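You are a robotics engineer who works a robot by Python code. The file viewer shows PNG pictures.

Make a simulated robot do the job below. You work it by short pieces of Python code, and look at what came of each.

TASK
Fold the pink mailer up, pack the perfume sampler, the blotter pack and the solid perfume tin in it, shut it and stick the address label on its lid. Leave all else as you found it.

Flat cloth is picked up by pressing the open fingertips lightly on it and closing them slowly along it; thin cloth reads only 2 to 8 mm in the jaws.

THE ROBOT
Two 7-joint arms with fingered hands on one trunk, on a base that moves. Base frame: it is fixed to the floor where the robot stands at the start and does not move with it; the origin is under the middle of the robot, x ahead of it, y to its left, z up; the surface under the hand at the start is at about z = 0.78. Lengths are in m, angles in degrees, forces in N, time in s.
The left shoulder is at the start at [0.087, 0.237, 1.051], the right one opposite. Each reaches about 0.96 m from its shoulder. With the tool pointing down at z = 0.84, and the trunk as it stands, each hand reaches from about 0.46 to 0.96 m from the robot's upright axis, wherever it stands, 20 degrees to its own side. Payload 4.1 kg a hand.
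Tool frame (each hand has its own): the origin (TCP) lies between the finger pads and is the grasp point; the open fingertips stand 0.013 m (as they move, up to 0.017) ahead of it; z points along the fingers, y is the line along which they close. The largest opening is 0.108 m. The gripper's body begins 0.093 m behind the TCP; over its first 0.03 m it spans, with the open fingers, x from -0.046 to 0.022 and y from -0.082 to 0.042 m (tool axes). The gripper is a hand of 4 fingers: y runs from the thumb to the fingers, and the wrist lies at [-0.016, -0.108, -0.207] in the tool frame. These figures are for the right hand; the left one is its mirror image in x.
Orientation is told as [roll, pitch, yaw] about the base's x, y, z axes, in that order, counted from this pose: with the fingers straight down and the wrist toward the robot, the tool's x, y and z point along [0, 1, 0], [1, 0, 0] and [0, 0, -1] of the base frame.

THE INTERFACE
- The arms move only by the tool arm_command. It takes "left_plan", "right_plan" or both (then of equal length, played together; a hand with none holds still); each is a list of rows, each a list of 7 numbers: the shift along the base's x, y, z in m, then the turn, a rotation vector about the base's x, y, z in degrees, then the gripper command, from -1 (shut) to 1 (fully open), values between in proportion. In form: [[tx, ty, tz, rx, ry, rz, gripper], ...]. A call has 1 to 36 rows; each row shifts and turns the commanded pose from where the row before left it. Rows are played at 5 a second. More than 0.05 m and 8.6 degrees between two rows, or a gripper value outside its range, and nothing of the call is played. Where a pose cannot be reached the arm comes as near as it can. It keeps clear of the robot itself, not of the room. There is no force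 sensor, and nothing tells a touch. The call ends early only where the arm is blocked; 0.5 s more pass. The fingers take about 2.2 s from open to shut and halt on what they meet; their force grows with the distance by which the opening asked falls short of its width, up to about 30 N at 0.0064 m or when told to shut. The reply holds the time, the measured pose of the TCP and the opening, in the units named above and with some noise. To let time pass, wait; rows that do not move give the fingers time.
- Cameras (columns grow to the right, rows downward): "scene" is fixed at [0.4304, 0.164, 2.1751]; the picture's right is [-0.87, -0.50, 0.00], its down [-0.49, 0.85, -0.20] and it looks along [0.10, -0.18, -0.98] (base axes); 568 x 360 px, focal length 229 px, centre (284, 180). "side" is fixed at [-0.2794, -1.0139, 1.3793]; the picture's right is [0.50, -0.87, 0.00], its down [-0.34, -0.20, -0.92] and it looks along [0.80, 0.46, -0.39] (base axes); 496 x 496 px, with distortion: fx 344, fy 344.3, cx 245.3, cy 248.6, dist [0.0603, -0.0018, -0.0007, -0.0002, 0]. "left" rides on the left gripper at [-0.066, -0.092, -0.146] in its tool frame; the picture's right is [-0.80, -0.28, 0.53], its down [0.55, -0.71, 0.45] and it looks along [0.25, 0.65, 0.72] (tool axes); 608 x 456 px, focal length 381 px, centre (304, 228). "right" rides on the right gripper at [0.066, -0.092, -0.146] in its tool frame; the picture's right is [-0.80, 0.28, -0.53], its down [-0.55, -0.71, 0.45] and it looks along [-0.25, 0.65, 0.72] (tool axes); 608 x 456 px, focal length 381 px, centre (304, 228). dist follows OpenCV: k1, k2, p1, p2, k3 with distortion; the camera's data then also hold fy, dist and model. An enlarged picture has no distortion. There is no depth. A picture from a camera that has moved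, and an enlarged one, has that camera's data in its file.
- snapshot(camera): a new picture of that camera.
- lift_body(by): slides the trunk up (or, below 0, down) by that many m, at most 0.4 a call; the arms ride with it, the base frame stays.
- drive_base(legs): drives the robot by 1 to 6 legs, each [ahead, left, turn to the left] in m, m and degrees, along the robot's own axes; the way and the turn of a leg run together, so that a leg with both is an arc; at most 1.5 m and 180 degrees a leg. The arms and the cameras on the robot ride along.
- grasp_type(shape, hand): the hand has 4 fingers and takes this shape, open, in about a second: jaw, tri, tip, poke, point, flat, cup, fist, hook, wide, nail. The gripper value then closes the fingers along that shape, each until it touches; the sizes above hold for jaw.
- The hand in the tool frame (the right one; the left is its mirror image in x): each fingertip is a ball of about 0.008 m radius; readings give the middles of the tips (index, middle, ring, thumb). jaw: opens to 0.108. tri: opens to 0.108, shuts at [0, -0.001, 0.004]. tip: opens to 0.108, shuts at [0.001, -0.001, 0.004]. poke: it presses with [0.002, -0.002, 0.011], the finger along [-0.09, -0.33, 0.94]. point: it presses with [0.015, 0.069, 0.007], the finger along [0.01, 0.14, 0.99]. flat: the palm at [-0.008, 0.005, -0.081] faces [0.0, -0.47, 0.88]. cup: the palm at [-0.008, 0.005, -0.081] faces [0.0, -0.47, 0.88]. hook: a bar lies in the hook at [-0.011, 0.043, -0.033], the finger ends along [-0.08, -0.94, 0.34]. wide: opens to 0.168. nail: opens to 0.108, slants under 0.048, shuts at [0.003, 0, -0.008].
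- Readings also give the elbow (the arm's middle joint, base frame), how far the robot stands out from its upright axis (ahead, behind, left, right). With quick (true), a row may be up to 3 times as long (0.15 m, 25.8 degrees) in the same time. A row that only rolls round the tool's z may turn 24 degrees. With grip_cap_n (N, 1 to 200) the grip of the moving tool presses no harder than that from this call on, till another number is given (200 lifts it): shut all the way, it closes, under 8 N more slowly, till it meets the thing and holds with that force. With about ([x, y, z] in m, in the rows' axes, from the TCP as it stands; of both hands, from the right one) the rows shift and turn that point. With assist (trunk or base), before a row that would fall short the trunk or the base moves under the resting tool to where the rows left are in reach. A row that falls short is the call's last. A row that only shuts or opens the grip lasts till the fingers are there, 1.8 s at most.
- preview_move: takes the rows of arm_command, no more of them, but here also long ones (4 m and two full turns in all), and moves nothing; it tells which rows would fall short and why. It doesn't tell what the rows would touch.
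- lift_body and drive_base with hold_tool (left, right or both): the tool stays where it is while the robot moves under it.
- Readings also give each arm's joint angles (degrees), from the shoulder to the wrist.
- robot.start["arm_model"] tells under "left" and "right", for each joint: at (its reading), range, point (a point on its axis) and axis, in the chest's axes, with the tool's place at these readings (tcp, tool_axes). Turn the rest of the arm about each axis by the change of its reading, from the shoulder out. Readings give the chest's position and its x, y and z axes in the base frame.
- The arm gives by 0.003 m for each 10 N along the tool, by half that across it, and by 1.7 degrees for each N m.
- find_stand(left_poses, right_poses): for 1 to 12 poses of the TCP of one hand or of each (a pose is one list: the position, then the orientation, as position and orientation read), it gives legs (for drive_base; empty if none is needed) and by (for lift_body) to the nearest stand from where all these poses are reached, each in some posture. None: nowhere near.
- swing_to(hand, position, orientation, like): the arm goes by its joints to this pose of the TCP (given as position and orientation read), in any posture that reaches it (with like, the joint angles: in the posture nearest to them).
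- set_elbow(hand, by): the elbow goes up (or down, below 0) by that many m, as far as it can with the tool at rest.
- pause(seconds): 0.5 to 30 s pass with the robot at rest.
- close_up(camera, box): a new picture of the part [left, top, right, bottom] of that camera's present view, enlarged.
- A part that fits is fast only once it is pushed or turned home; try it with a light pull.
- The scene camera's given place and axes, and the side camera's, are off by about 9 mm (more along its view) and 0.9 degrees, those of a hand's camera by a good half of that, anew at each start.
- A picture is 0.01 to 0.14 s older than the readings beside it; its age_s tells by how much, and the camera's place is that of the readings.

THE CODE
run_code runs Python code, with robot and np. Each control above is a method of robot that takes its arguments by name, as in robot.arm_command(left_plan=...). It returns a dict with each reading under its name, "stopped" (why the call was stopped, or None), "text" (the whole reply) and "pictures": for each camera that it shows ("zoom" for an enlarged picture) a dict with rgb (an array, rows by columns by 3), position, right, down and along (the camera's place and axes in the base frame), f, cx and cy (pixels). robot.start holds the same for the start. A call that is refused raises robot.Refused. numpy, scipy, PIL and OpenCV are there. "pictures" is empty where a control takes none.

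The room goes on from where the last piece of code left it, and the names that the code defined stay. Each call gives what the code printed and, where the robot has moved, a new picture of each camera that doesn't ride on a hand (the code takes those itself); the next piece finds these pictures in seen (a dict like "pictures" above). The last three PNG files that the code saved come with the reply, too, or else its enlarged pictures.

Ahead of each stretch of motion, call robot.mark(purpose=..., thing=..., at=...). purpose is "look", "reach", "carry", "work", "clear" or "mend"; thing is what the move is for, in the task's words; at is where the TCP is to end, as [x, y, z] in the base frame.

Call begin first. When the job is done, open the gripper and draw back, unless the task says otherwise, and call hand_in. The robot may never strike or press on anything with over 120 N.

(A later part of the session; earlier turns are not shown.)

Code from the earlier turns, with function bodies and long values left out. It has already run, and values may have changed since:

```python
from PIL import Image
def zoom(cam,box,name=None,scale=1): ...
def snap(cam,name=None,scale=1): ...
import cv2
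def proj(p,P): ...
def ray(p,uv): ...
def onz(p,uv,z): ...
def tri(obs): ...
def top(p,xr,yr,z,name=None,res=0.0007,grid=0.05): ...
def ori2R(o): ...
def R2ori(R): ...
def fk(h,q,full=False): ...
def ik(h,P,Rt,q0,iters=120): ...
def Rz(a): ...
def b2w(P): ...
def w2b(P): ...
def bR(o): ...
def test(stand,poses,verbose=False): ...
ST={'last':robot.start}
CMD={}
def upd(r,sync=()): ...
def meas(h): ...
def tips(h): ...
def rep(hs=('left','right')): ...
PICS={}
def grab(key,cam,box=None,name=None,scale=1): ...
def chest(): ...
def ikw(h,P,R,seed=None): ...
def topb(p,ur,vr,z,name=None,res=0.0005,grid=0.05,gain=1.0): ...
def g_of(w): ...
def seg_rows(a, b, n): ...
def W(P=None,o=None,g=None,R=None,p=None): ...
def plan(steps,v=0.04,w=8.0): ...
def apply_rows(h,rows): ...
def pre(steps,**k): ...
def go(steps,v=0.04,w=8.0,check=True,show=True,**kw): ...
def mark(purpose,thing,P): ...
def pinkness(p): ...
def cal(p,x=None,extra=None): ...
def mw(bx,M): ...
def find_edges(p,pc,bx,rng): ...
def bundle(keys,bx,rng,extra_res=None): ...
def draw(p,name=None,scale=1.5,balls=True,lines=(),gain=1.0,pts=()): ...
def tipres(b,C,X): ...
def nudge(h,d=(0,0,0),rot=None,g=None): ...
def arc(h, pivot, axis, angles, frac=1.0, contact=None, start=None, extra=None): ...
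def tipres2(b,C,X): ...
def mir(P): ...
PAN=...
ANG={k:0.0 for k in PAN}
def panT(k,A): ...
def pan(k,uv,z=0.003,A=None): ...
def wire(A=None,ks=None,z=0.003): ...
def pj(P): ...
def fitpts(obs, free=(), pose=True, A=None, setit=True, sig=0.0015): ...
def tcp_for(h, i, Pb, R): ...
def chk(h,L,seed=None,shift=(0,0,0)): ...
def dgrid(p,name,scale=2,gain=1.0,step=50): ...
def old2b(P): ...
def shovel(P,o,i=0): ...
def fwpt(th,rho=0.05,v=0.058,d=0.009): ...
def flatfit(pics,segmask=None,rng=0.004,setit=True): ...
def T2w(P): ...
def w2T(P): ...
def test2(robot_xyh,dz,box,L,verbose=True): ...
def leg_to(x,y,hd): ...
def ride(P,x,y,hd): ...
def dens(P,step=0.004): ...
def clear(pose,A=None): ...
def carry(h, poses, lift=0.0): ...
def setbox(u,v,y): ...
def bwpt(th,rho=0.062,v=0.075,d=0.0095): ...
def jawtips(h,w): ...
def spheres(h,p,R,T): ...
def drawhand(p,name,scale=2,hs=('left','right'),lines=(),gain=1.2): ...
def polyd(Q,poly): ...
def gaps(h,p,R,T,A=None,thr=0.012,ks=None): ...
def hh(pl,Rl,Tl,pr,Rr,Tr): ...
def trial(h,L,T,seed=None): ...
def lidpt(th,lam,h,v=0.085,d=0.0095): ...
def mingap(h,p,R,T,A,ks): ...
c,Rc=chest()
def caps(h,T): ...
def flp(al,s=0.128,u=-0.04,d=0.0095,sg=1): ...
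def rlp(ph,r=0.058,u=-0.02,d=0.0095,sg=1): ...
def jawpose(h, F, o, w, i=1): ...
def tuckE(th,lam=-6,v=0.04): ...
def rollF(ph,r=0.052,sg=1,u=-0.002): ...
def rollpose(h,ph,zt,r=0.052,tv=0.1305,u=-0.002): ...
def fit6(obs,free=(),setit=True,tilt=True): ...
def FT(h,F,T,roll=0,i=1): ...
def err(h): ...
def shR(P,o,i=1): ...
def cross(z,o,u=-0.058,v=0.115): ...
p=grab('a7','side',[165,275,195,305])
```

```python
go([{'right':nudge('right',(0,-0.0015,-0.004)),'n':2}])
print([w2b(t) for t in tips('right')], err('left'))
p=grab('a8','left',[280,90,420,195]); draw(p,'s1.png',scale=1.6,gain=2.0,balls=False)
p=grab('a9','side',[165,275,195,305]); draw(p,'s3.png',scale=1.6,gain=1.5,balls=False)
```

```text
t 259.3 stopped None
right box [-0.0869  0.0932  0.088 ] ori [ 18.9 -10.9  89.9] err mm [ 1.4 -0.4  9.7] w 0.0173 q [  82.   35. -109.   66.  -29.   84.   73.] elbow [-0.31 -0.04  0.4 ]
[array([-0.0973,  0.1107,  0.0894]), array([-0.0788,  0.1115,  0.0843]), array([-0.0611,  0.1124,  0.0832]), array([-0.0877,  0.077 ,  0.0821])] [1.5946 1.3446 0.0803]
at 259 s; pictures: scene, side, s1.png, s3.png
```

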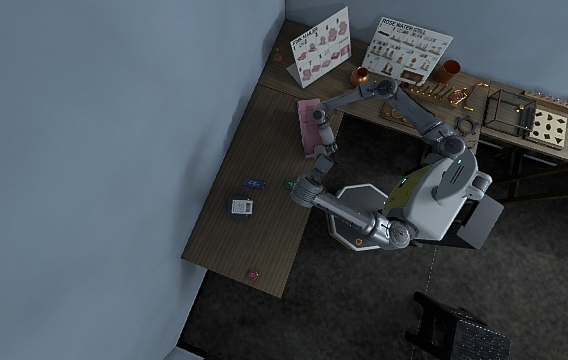

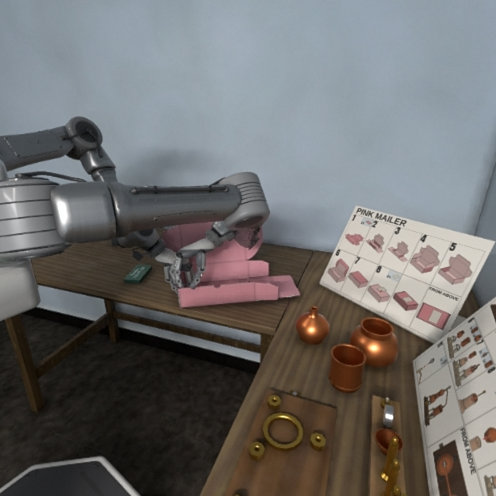

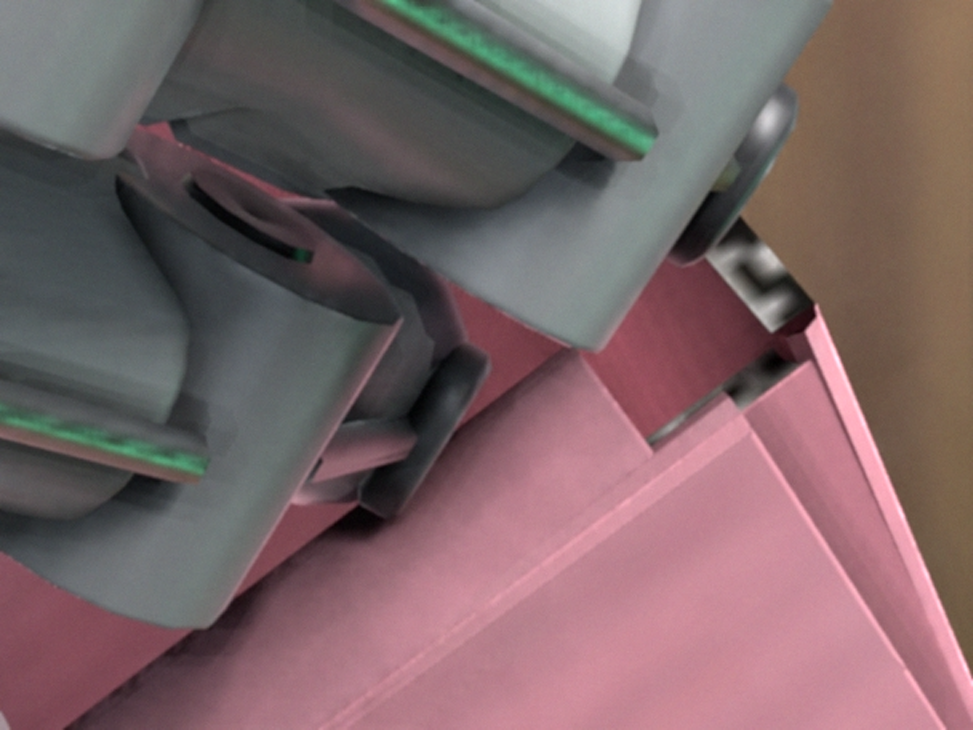

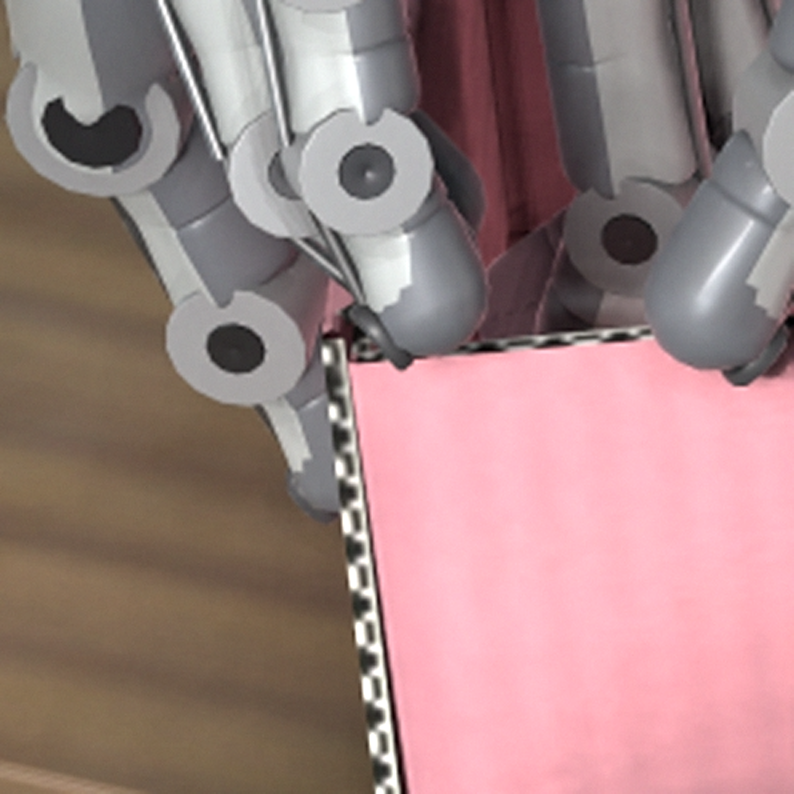

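```python
P=w2b(CMD['right']['p'])
mark('clear','pink mailer',[-0.10,0.06,0.135])
go([{'right':W(P+[0,0,0.018]),'n':1},{'right':W([-0.10,0.06,0.135],[20,-10,90]),'n':2}])
p=grab('b1','left',[280,90,420,195]); draw(p,'s1.png',scale=1.6,gain=2.0,balls=False)
p=grab('b2','side',[162,272,192,302]); draw(p,'s2.png',scale=1.6,gain=1.5,balls=False)
p=grab('b3','right'); draw(p,'s3.png',scale=1.6,gain=1.5,balls=False)
```

```text
t 260.4 stopped None
right box [-0.099   0.0615  0.1365] ori [ 19.8 -10.1  89.9] err mm [1.  1.5 1.5] w 0.0202 q [  86.   40. -108.   68.  -29.   89.   74.] elbow [-0.32 -0.05  0.43]
at 260 s; pictures: scene, side, s1.png, s2.png, s3.png
```

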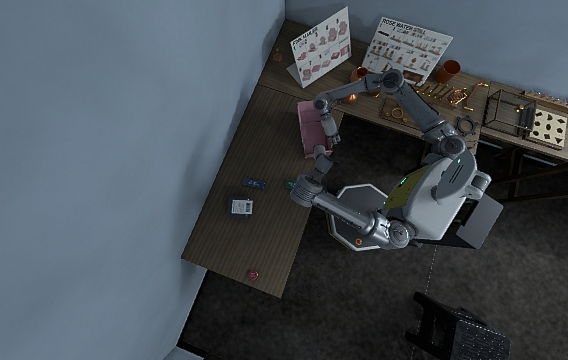

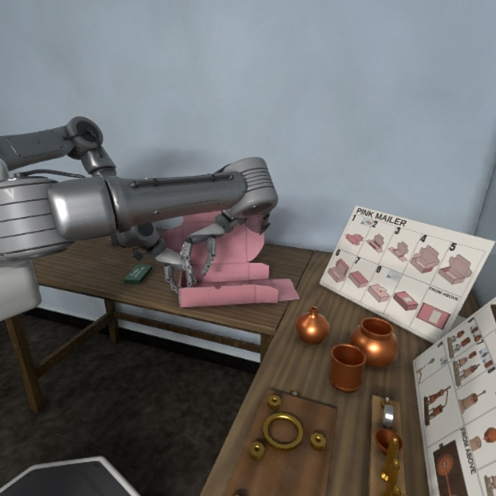

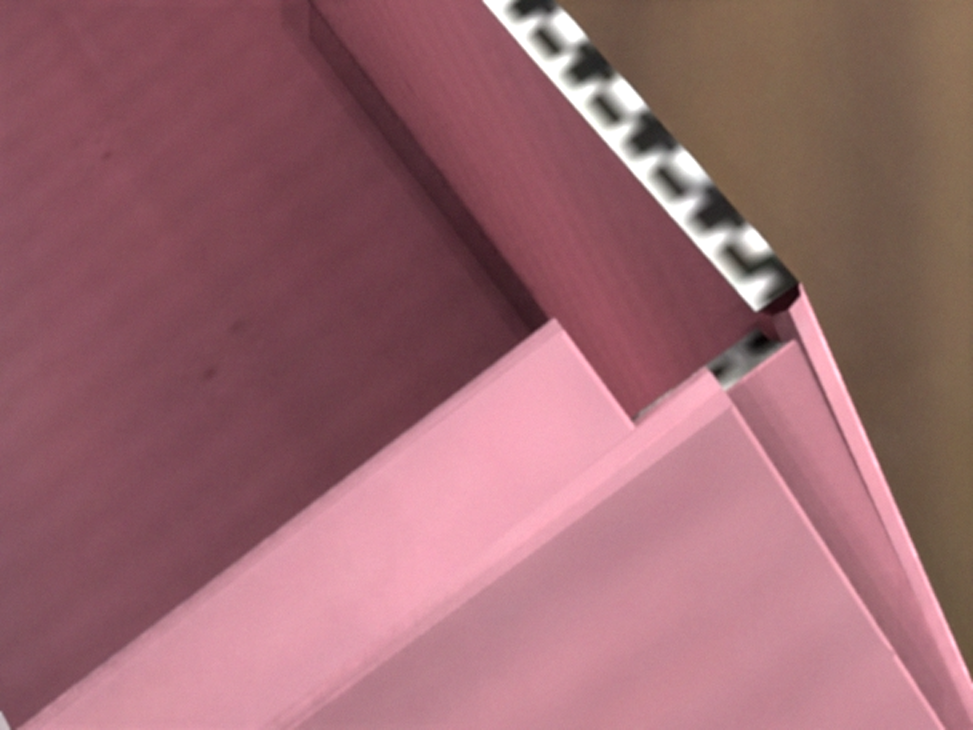

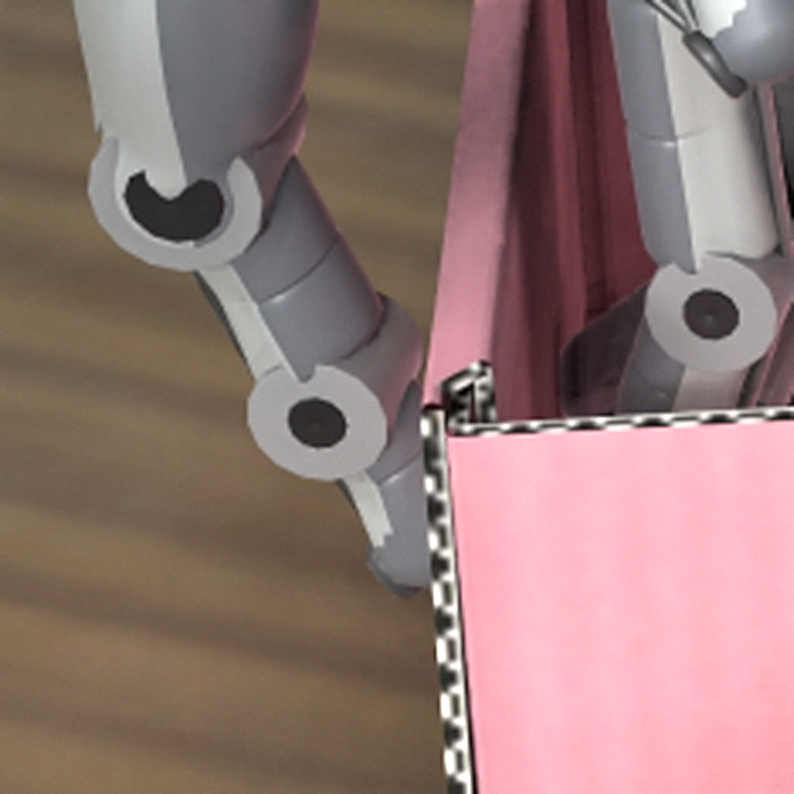

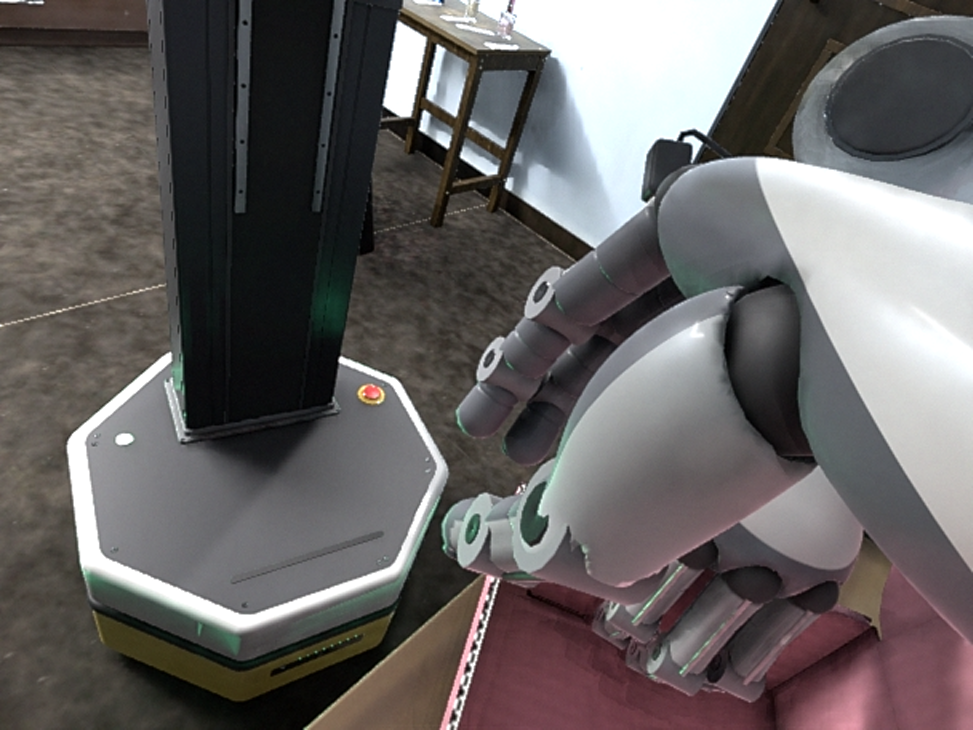

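```python
p=grab('b4','right',[310,345,410,420]); draw(p,'s1.png',scale=1.6,gain=3.0,balls=False)
p=grab('b5','right',[390,370,500,452]); draw(p,'s2.png',scale=1.6,gain=3.0,balls=False)
print(w2b(p['position']))
for k in ('sideL','spineL','inL','feL','beL','floor'): print(k,PAN[k])
```

```text
[-0.1117 -0.0562  0.2794]
sideL ('floor', (0, 0.12), (1, 0), [(-0.0785, 0.12), (-0.0785, 0.1935), (0.0785, 0.1935), (0.0785, 0.12)])
spineL ('sideL', (0, 0.1935), (1, 0), [(-0.0745, 0.1935), (-0.0742, 0.201), (0.0742, 0.201), (0.0745, 0.1935)])
inL ('spineL', (0, 0.201), (1, 0), [(-0.0742, 0.201), (-0.0716, 0.2703), (-0.056, 0.2703), (-0.055, 0.274), (-0.027, 0.274), (-0.026, 0.2703), (0.026, 0.2703), (0.027, 0.274), (0.055, 0.274), (0.056, 0.2703), (0.0716, 0.2703), (0.0742, 0.201)])
feL ('front', (0, 0.119), (1, 0), [(-0.0805, 0.119), (-0.0805, 0.189), (-0.083, 0.1918), (-0.131, 0.1918), (-0.1436, 0.167), (-0.1468, 0.119)])
beL ('back', (0, 0.119), (1, 0), [(0.0805, 0.119), (0.0805, 0.189), (0.083, 0.1918), (0.131, 0.1918), (0.1436, 0.167), (0.1468, 0.119)])
floor (None, None, None, [(-0.077, 0.12), (0.077, 0.12), (0.077, -0.12), (-0.077, -0.12)])
at 260 s; pictures: s1.png, s2.png
```

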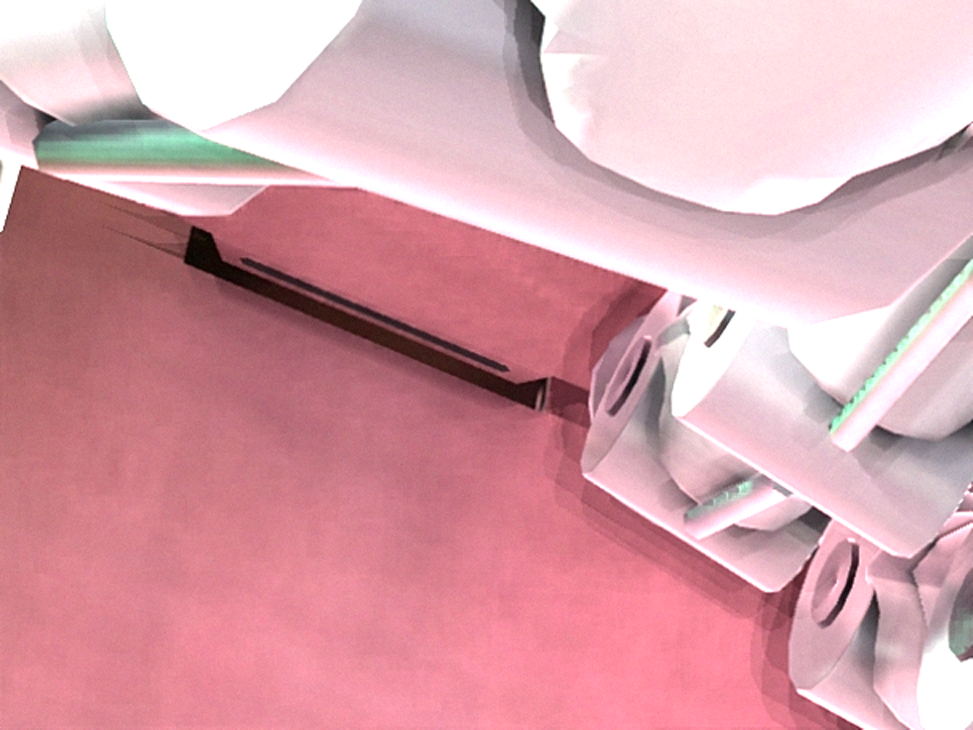

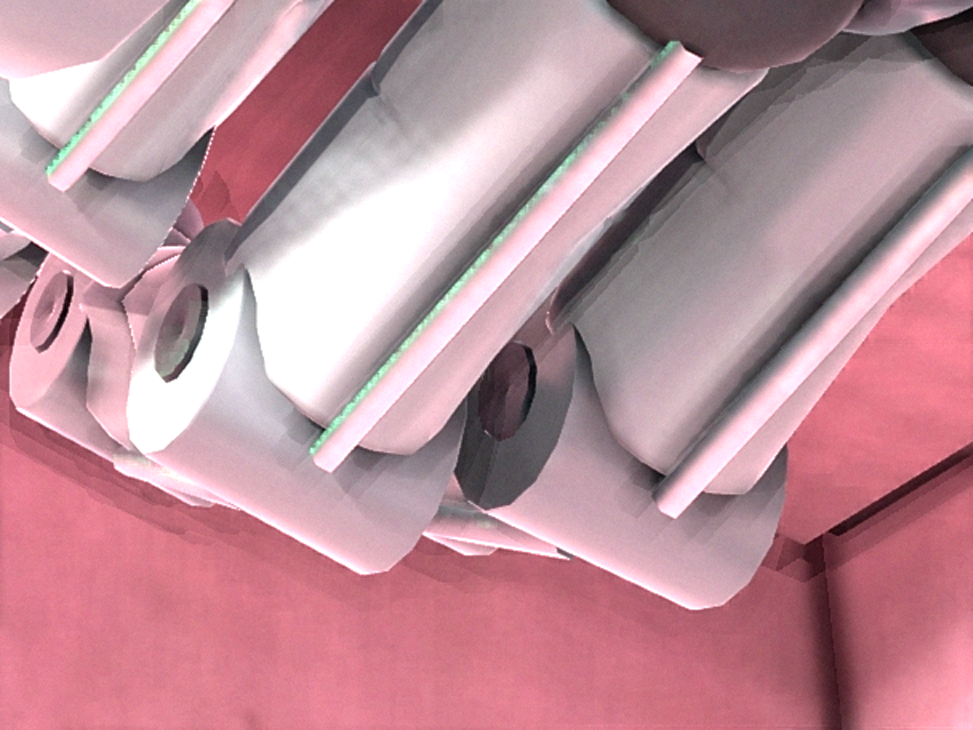

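```python
go([{'left':nudge('left',(0,0,0),g=-1),'n':2}],grip_cap_n=4)
mark('work','pink mailer',[-0.087,0.094,0.083])
go([{'right':W([-0.087,0.094,0.102]),'n':2},{'right':W([-0.087,0.094,0.083]),'n':3}])
print([w2b(t) for t in tips('right')], err('left'), ST['last']['left_grip_width'])
p=grab('c1','left',[280,90,420,195]); draw(p,'s1.png',scale=1.6,gain=2.0,balls=False)
p=grab('c2','side',[162,272,192,302]); draw(p,'s2.png',scale=1.6,gain=1.5,balls=False)
p=grab('c3','right',[300,345,420,435]); draw(p,'s3.png',scale=1.6,gain=2.5,balls=False)
```

```text
t 261.3 stopped None
left box [-0.005   0.12    0.0202] ori [  0.2  -0.6 -93.7] err mm [1.9 0.2 0.3] w 0.0118 q [  97.   33. -135.  109.   -4.  -28.  125.] elbow [0.16 0.39 0.49]
t 262.8 stopped None
right box [-0.0855  0.0939  0.0875] ori [ 19.5 -10.5  89.9] err mm [ 1.5 -0.1  4.5] w 0.02 q [  82.   35. -108.   66.  -30.   84.   74.] elbow [-0.31 -0.04  0.4 ]
[array([-0.0959,  0.1114,  0.0889]), array([-0.0774,  0.1121,  0.0836]), array([-0.0603,  0.1104,  0.0819]), array([-0.085 ,  0.0762,  0.0814])] [ 0.4498  0.0839 -0.7197] 0.0106
at 263 s; pictures: scene, side, s1.png, s2.png, s3.png
```

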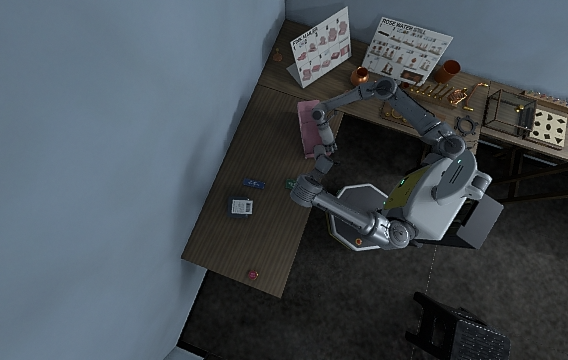

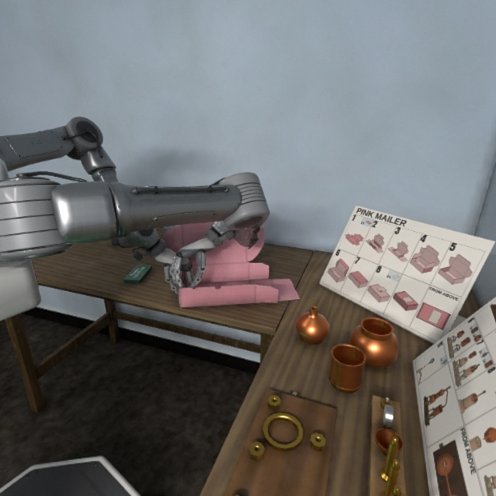

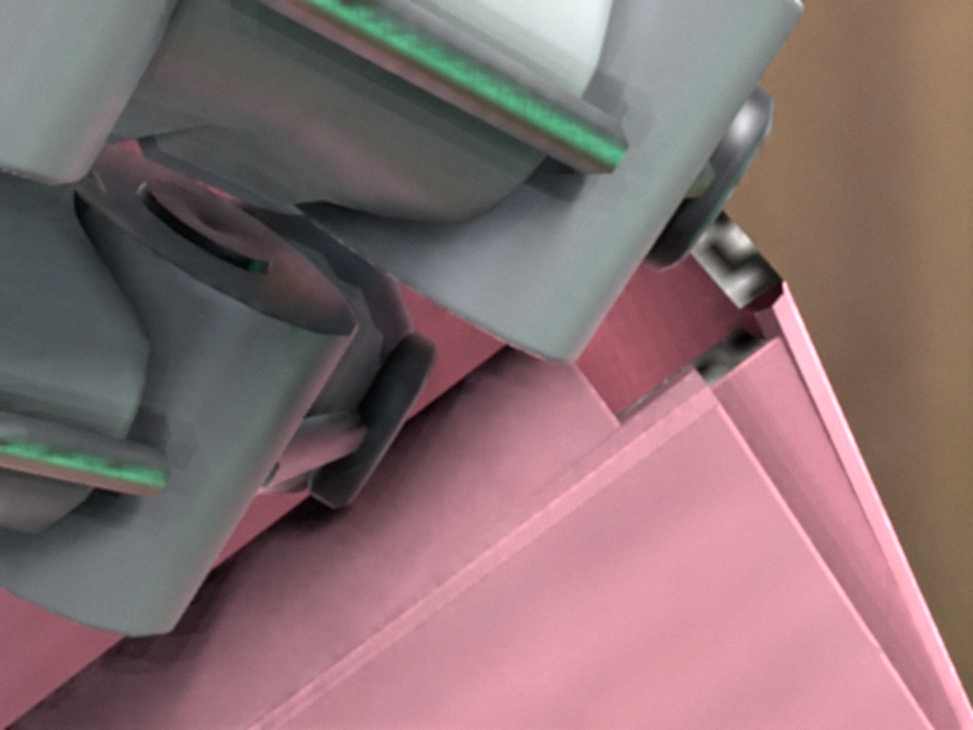

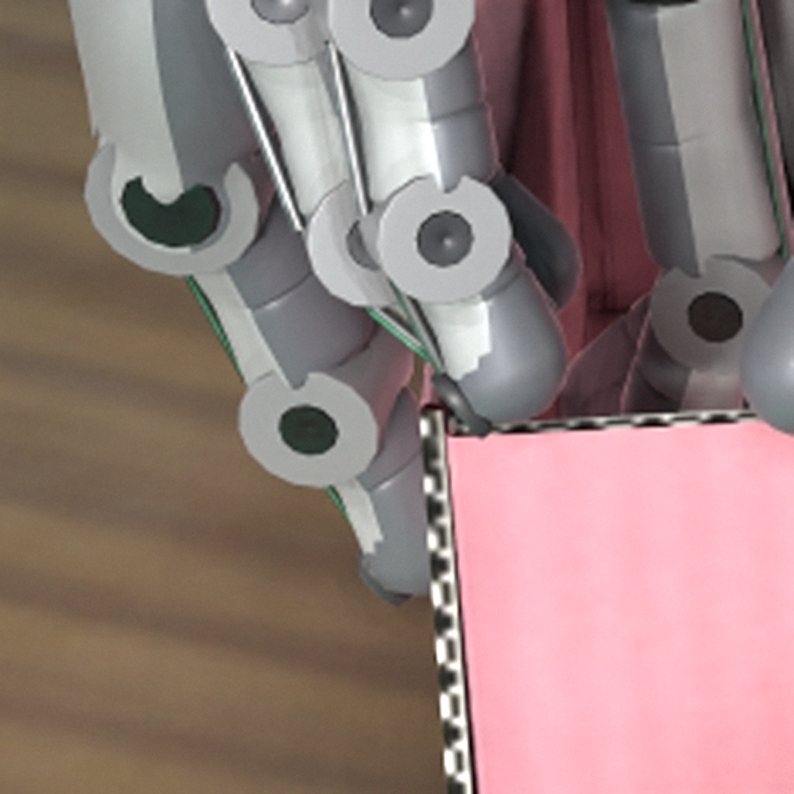

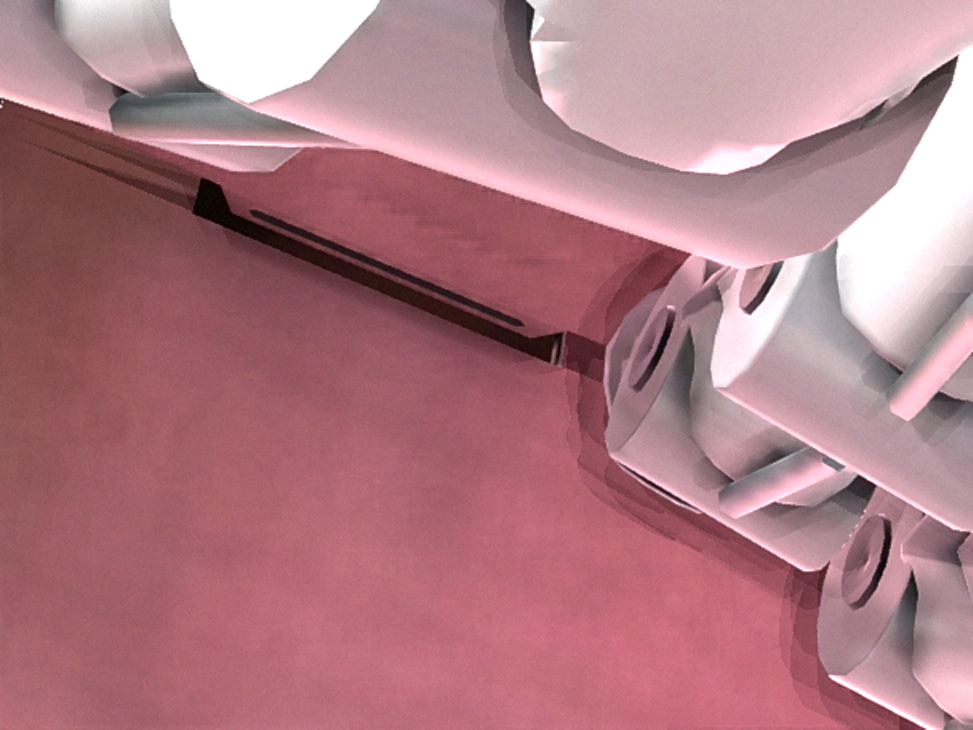

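```python
print(list(PICS.keys()))
pc=cal(seen['side'])
c=proj(pc,b2w([0,-0.27,0.002])); print(c)
p=grab('c4','side',[int(c[0])-20,int(c[1])-20,int(c[0])+20,int(c[1])+20]); draw(p,'s1.png',scale=1.6,gain=1.3,balls=False)
p=grab('c5','right',[335,355,385,393]); draw(p,'s2.png',scale=1.6,gain=2.5,balls=False)
p=grab('c6','left'); draw(p,'s3.png',scale=1.6,gain=1.5,balls=False)
```

```text
['sc1', 'sd1', 'l1', 'r1', 'sc1b', 'r2', 'l3', 'r3', 'r0', 't1', 't2', 't3', 't4', 't5', 't6', 'a', 'b', 'c', 's', 'd', 'e1', 'e2', 'e3', 'e', 'c2', 'c3', 's3', 'a2', 'a3', 's0', 's1', 'l', 'r', 'z', 'z1', 'z2', 'z3', 'z4', 'z5', 'a1', 'a4', 'a5', 'a6', 'a7', 'a8', 'a9', 'b1', 'b2', 'b3', 'b4', 'b5', 'c1']
Traceback (most recent call last):
  File "code150", line 3, in <module>
    pc=cal(seen['side'])
  File "code18", line 27, in cal
    x=CAL[p['cam']] if x is None else x
          ~^^^^^^^
KeyError: 'cam'
at 263 s; pictures: none, as the robot has not moved
```

```python
pc=cal(grab('sd','side'))
c=proj(pc,b2w([0,-0.27,0.002])); print(c)
p=grab('c4','side',[int(c[0])-20,int(c[1])-20,int(c[0])+20,int(c[1])+20]); draw(p,'s1.png',scale=1.6,gain=1.3,balls=False)
p=grab('c5','right',[335,355,385,393]); draw(p,'s2.png',scale=1.6,gain=2.5,balls=False)
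p=grab('c6','left'); draw(p,'s3.png',scale=1.6,gain=1.5,balls=False)
```

```text
[293.7906 287.182 ]
at 263 s; pictures: s1.png, s2.png, s3.png
```

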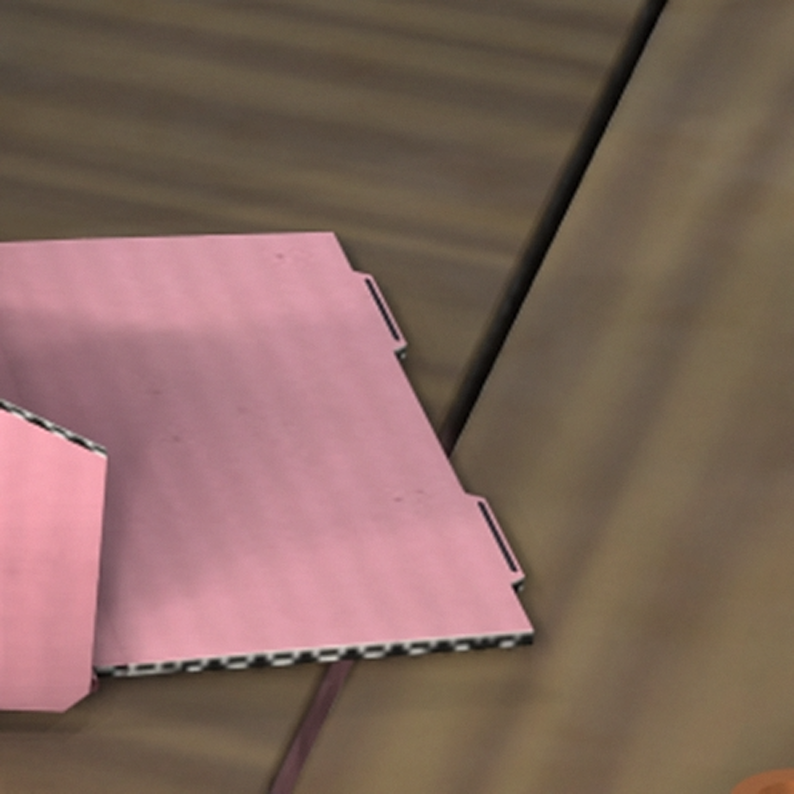

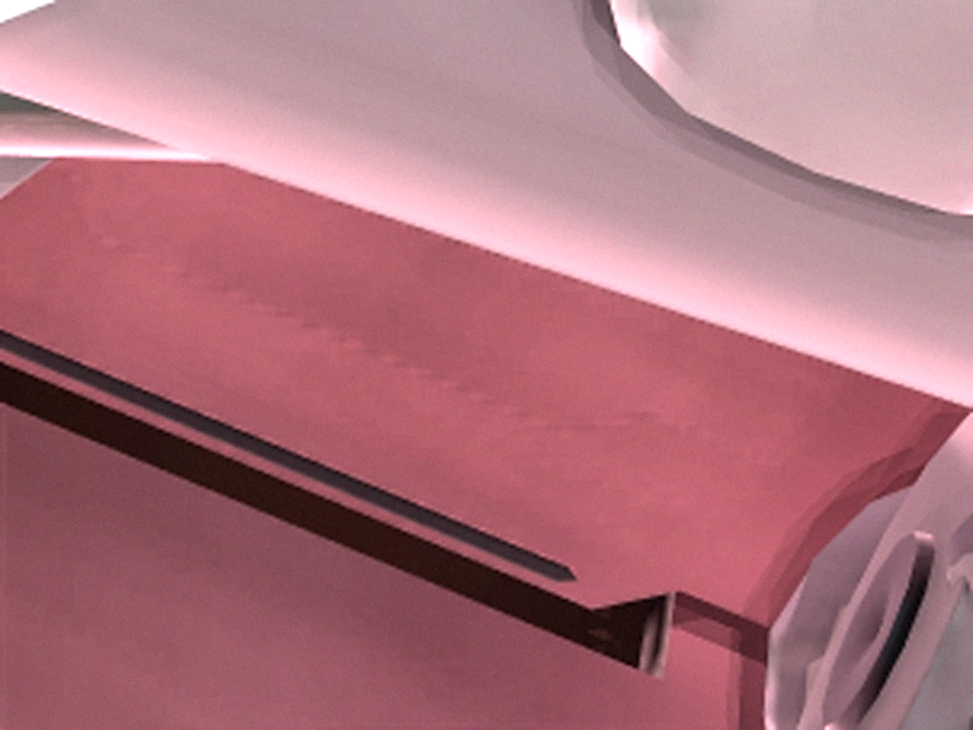

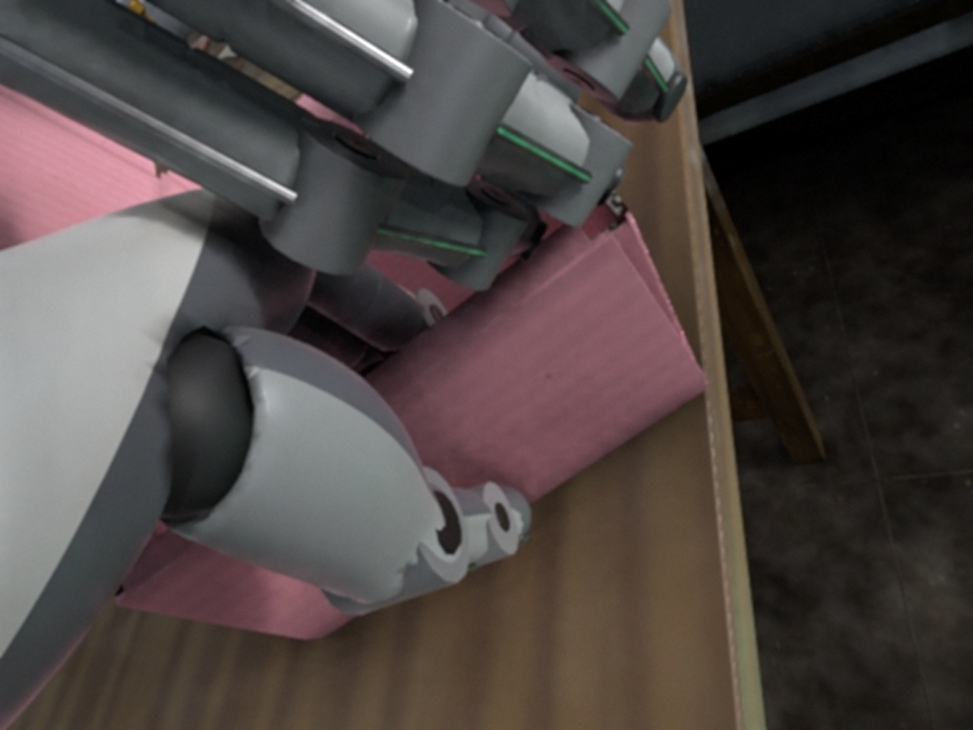

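```python
go([{'left':nudge('left',(0,0,0),g=-1),'right':nudge('right',(0,0.001,-0.002)),'n':2}],grip_cap_n=30)
p=grab('d1','right',[300,345,420,435]); draw(p,'s1.png',scale=1.6,gain=2.5,balls=False)
mark('clear','pink mailer',[-0.10,0.06,0.135])
go([{'right':W([-0.087,0.094,0.104]),'n':1},{'right':W([-0.10,0.06,0.135]),'n':2}])
p=grab('d2','right',[300,345,420,435]); draw(p,'s2.png',scale=1.6,gain=2.5,balls=False)
p=grab('d3','side',[162,272,192,302]); draw(p,'s3.png',scale=1.6,gain=1.5,balls=False)
print(g_of(0.02))
```

```text
t 263.7 stopped None
left box [-0.0051  0.1208  0.0189] ori [  0.1  -0.6 -93.9] err mm [ 1.8  1.  -1. ] w 0.0094 q [  97.   33. -135.  109.   -5.  -27.  125.] elbow [0.16 0.4  0.48]
right box [-0.0852  0.0956  0.0876] ori [ 19.1 -10.6  89.8] err mm [1.8 0.6 6.6] w 0.0194 q [  82.   35. -108.   66.  -30.   84.   74.] elbow [-0.31 -0.04  0.4 ]
t 264.8 stopped None
right box [-0.0992  0.0605  0.1348] ori [ 19.8 -10.2  89.9] err mm [ 0.8  0.5 -0.2] w 0.0205 q [  86.   40. -109.   67.  -28.   89.   74.] elbow [-0.33 -0.05  0.44]
-0.6296296296296295
at 265 s; pictures: scene, side, s1.png, s2.png, s3.png
```

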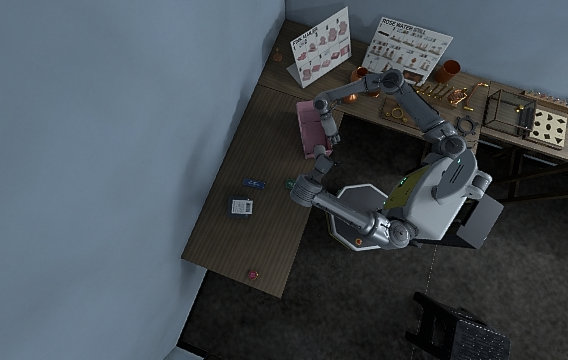

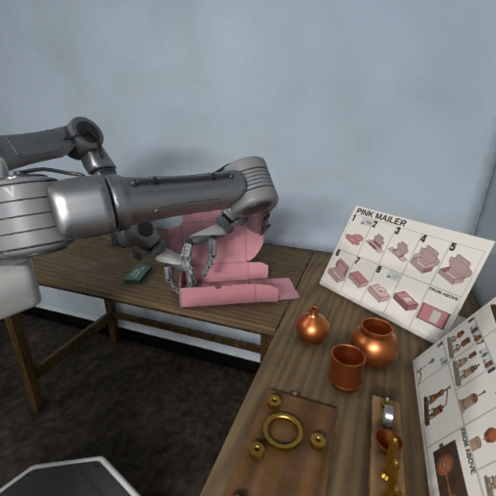

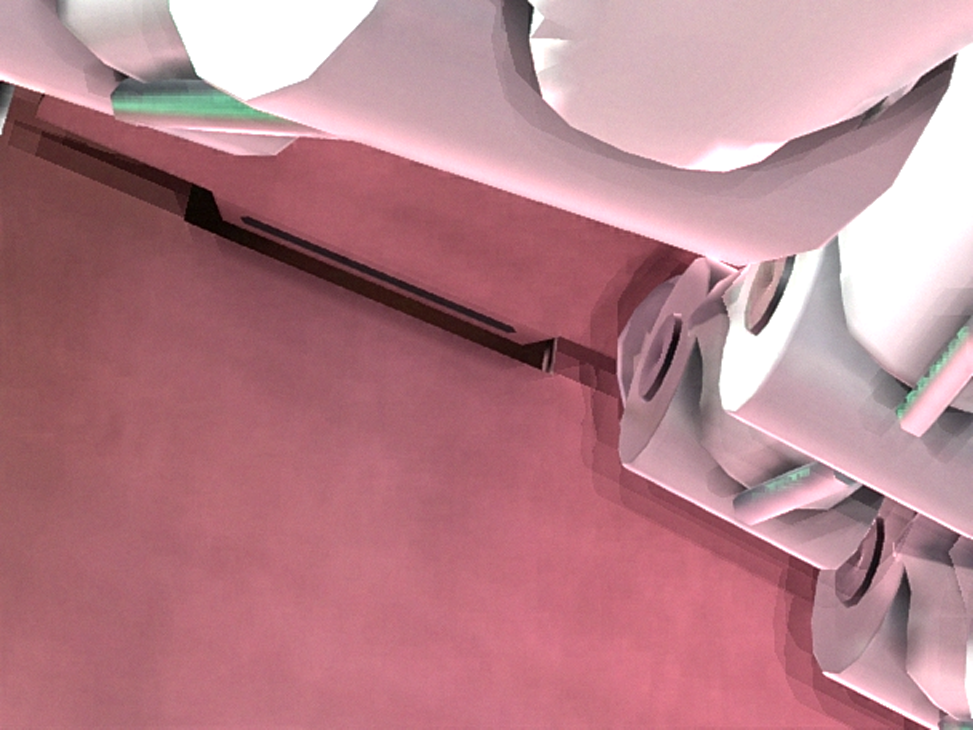

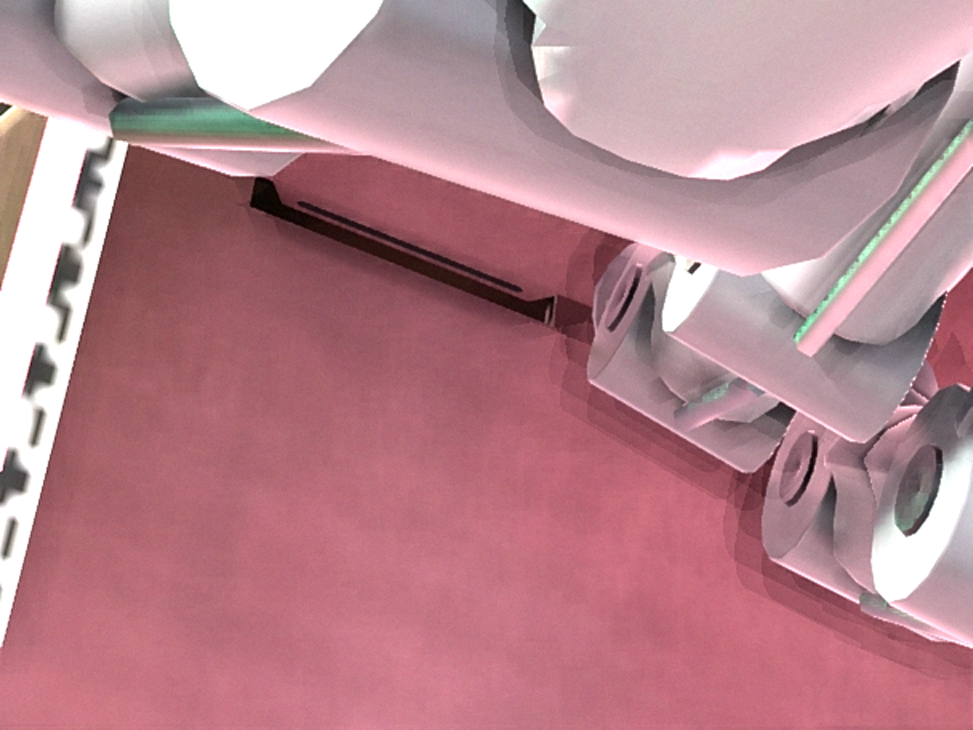

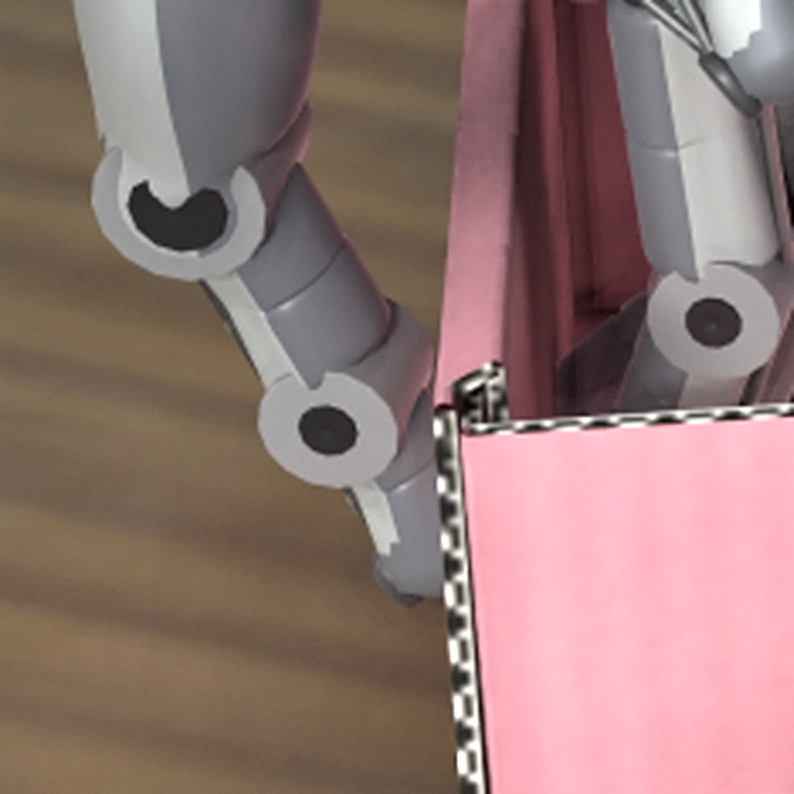

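```python
mark('work','pink mailer',w2b(CMD['left']['p']))
go([{'left':nudge('left',(0,0,0),g=g_of(0.018)),'n':1}])
p=grab('d4','right',[300,345,420,435]); draw(p,'s2.png',scale=1.6,gain=2.5,balls=False)
p=grab('d5','side',[162,272,192,302]); draw(p,'s3.png',scale=1.6,gain=1.5,balls=False)
```

```text
t 266.9 stopped None
left box [-0.0057  0.1207  0.0187] ori [  0.2  -0.5 -93.8] err mm [ 1.3  1.  -1.2] w 0.0175 q [  97.   33. -135.  109.   -5.  -28.  125.] elbow [0.16 0.4  0.48]
at 267 s; pictures: scene, side, s2.png, s3.png
```

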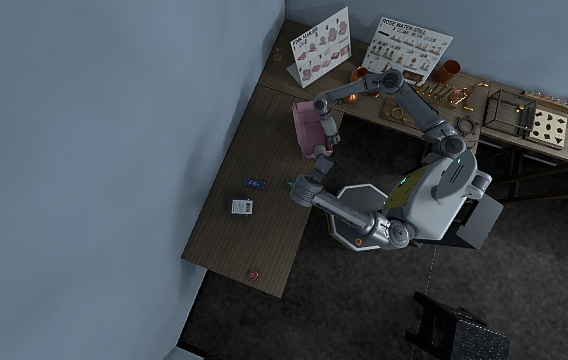

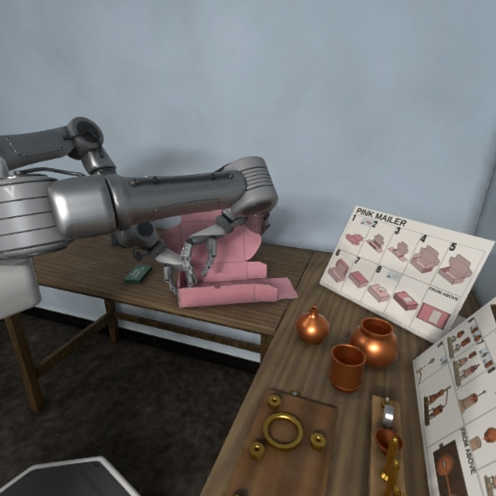

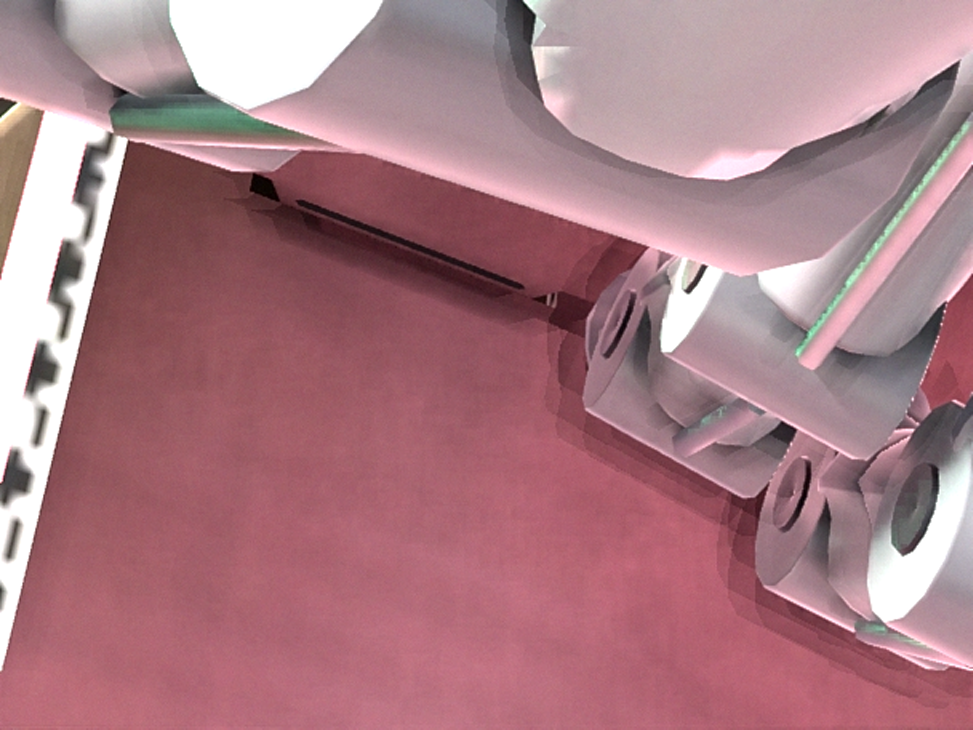

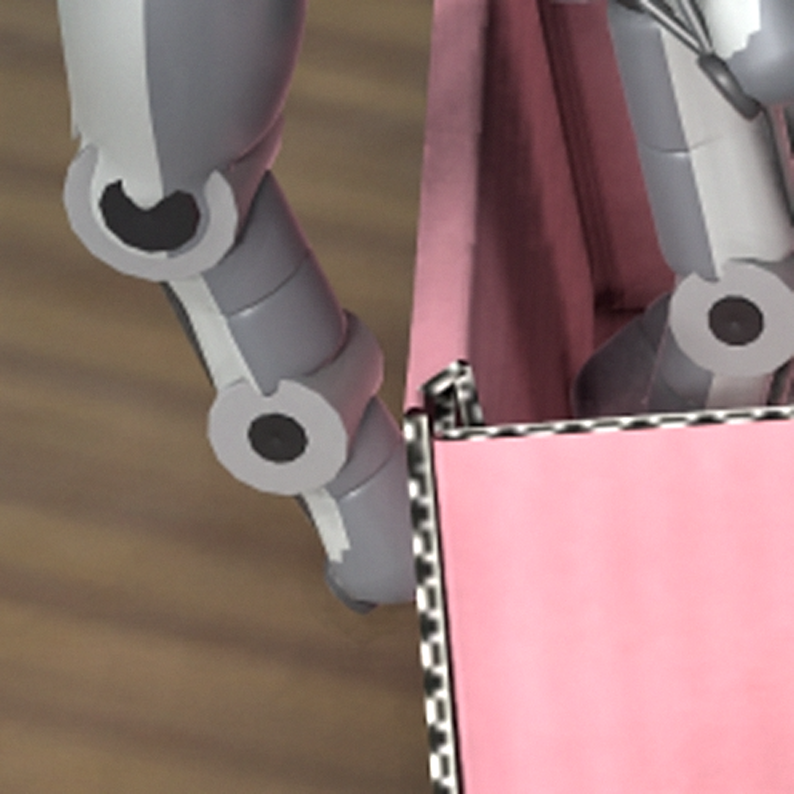

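```python
ims=[]
for k in ['l1','r1','r2','l3','r3','r0','t1','t2','t3','t4','t5','t6','a','b','c','d','e1','e2','e3','e','l','r','z','z1','z2','z3','z4','z5']:
    im=np.asarray(PICS[k]['rgb']); im=cv2.resize(im,(243,182)); im=np.ascontiguousarray(im); cv2.putText(im,k+' '+PICS[k]['cam'],(4,16),0,0.55,(255,255,0),2); ims.append(im)
while len(ims)%6: ims.append(np.zeros_like(ims[0]))
Image.fromarray(np.vstack([np.hstack(ims[i:i+6]) for i in range(0,len(ims),6)])).save('s1.png')
pc=cal(grab('sc','scene')); c=proj(pc,b2w([0,-0.115,0.003])); print(c)
p=grab('d6','scene',[int(c[0])-24,int(c[1])-15,int(c[0])+24,int(c[1])+15]); draw(p,'s2.png',scale=1.8,gain=1.8,balls=False)
```

```text
[311.0663 122.5219]
at 267 s; pictures: s1.png, s2.png
```

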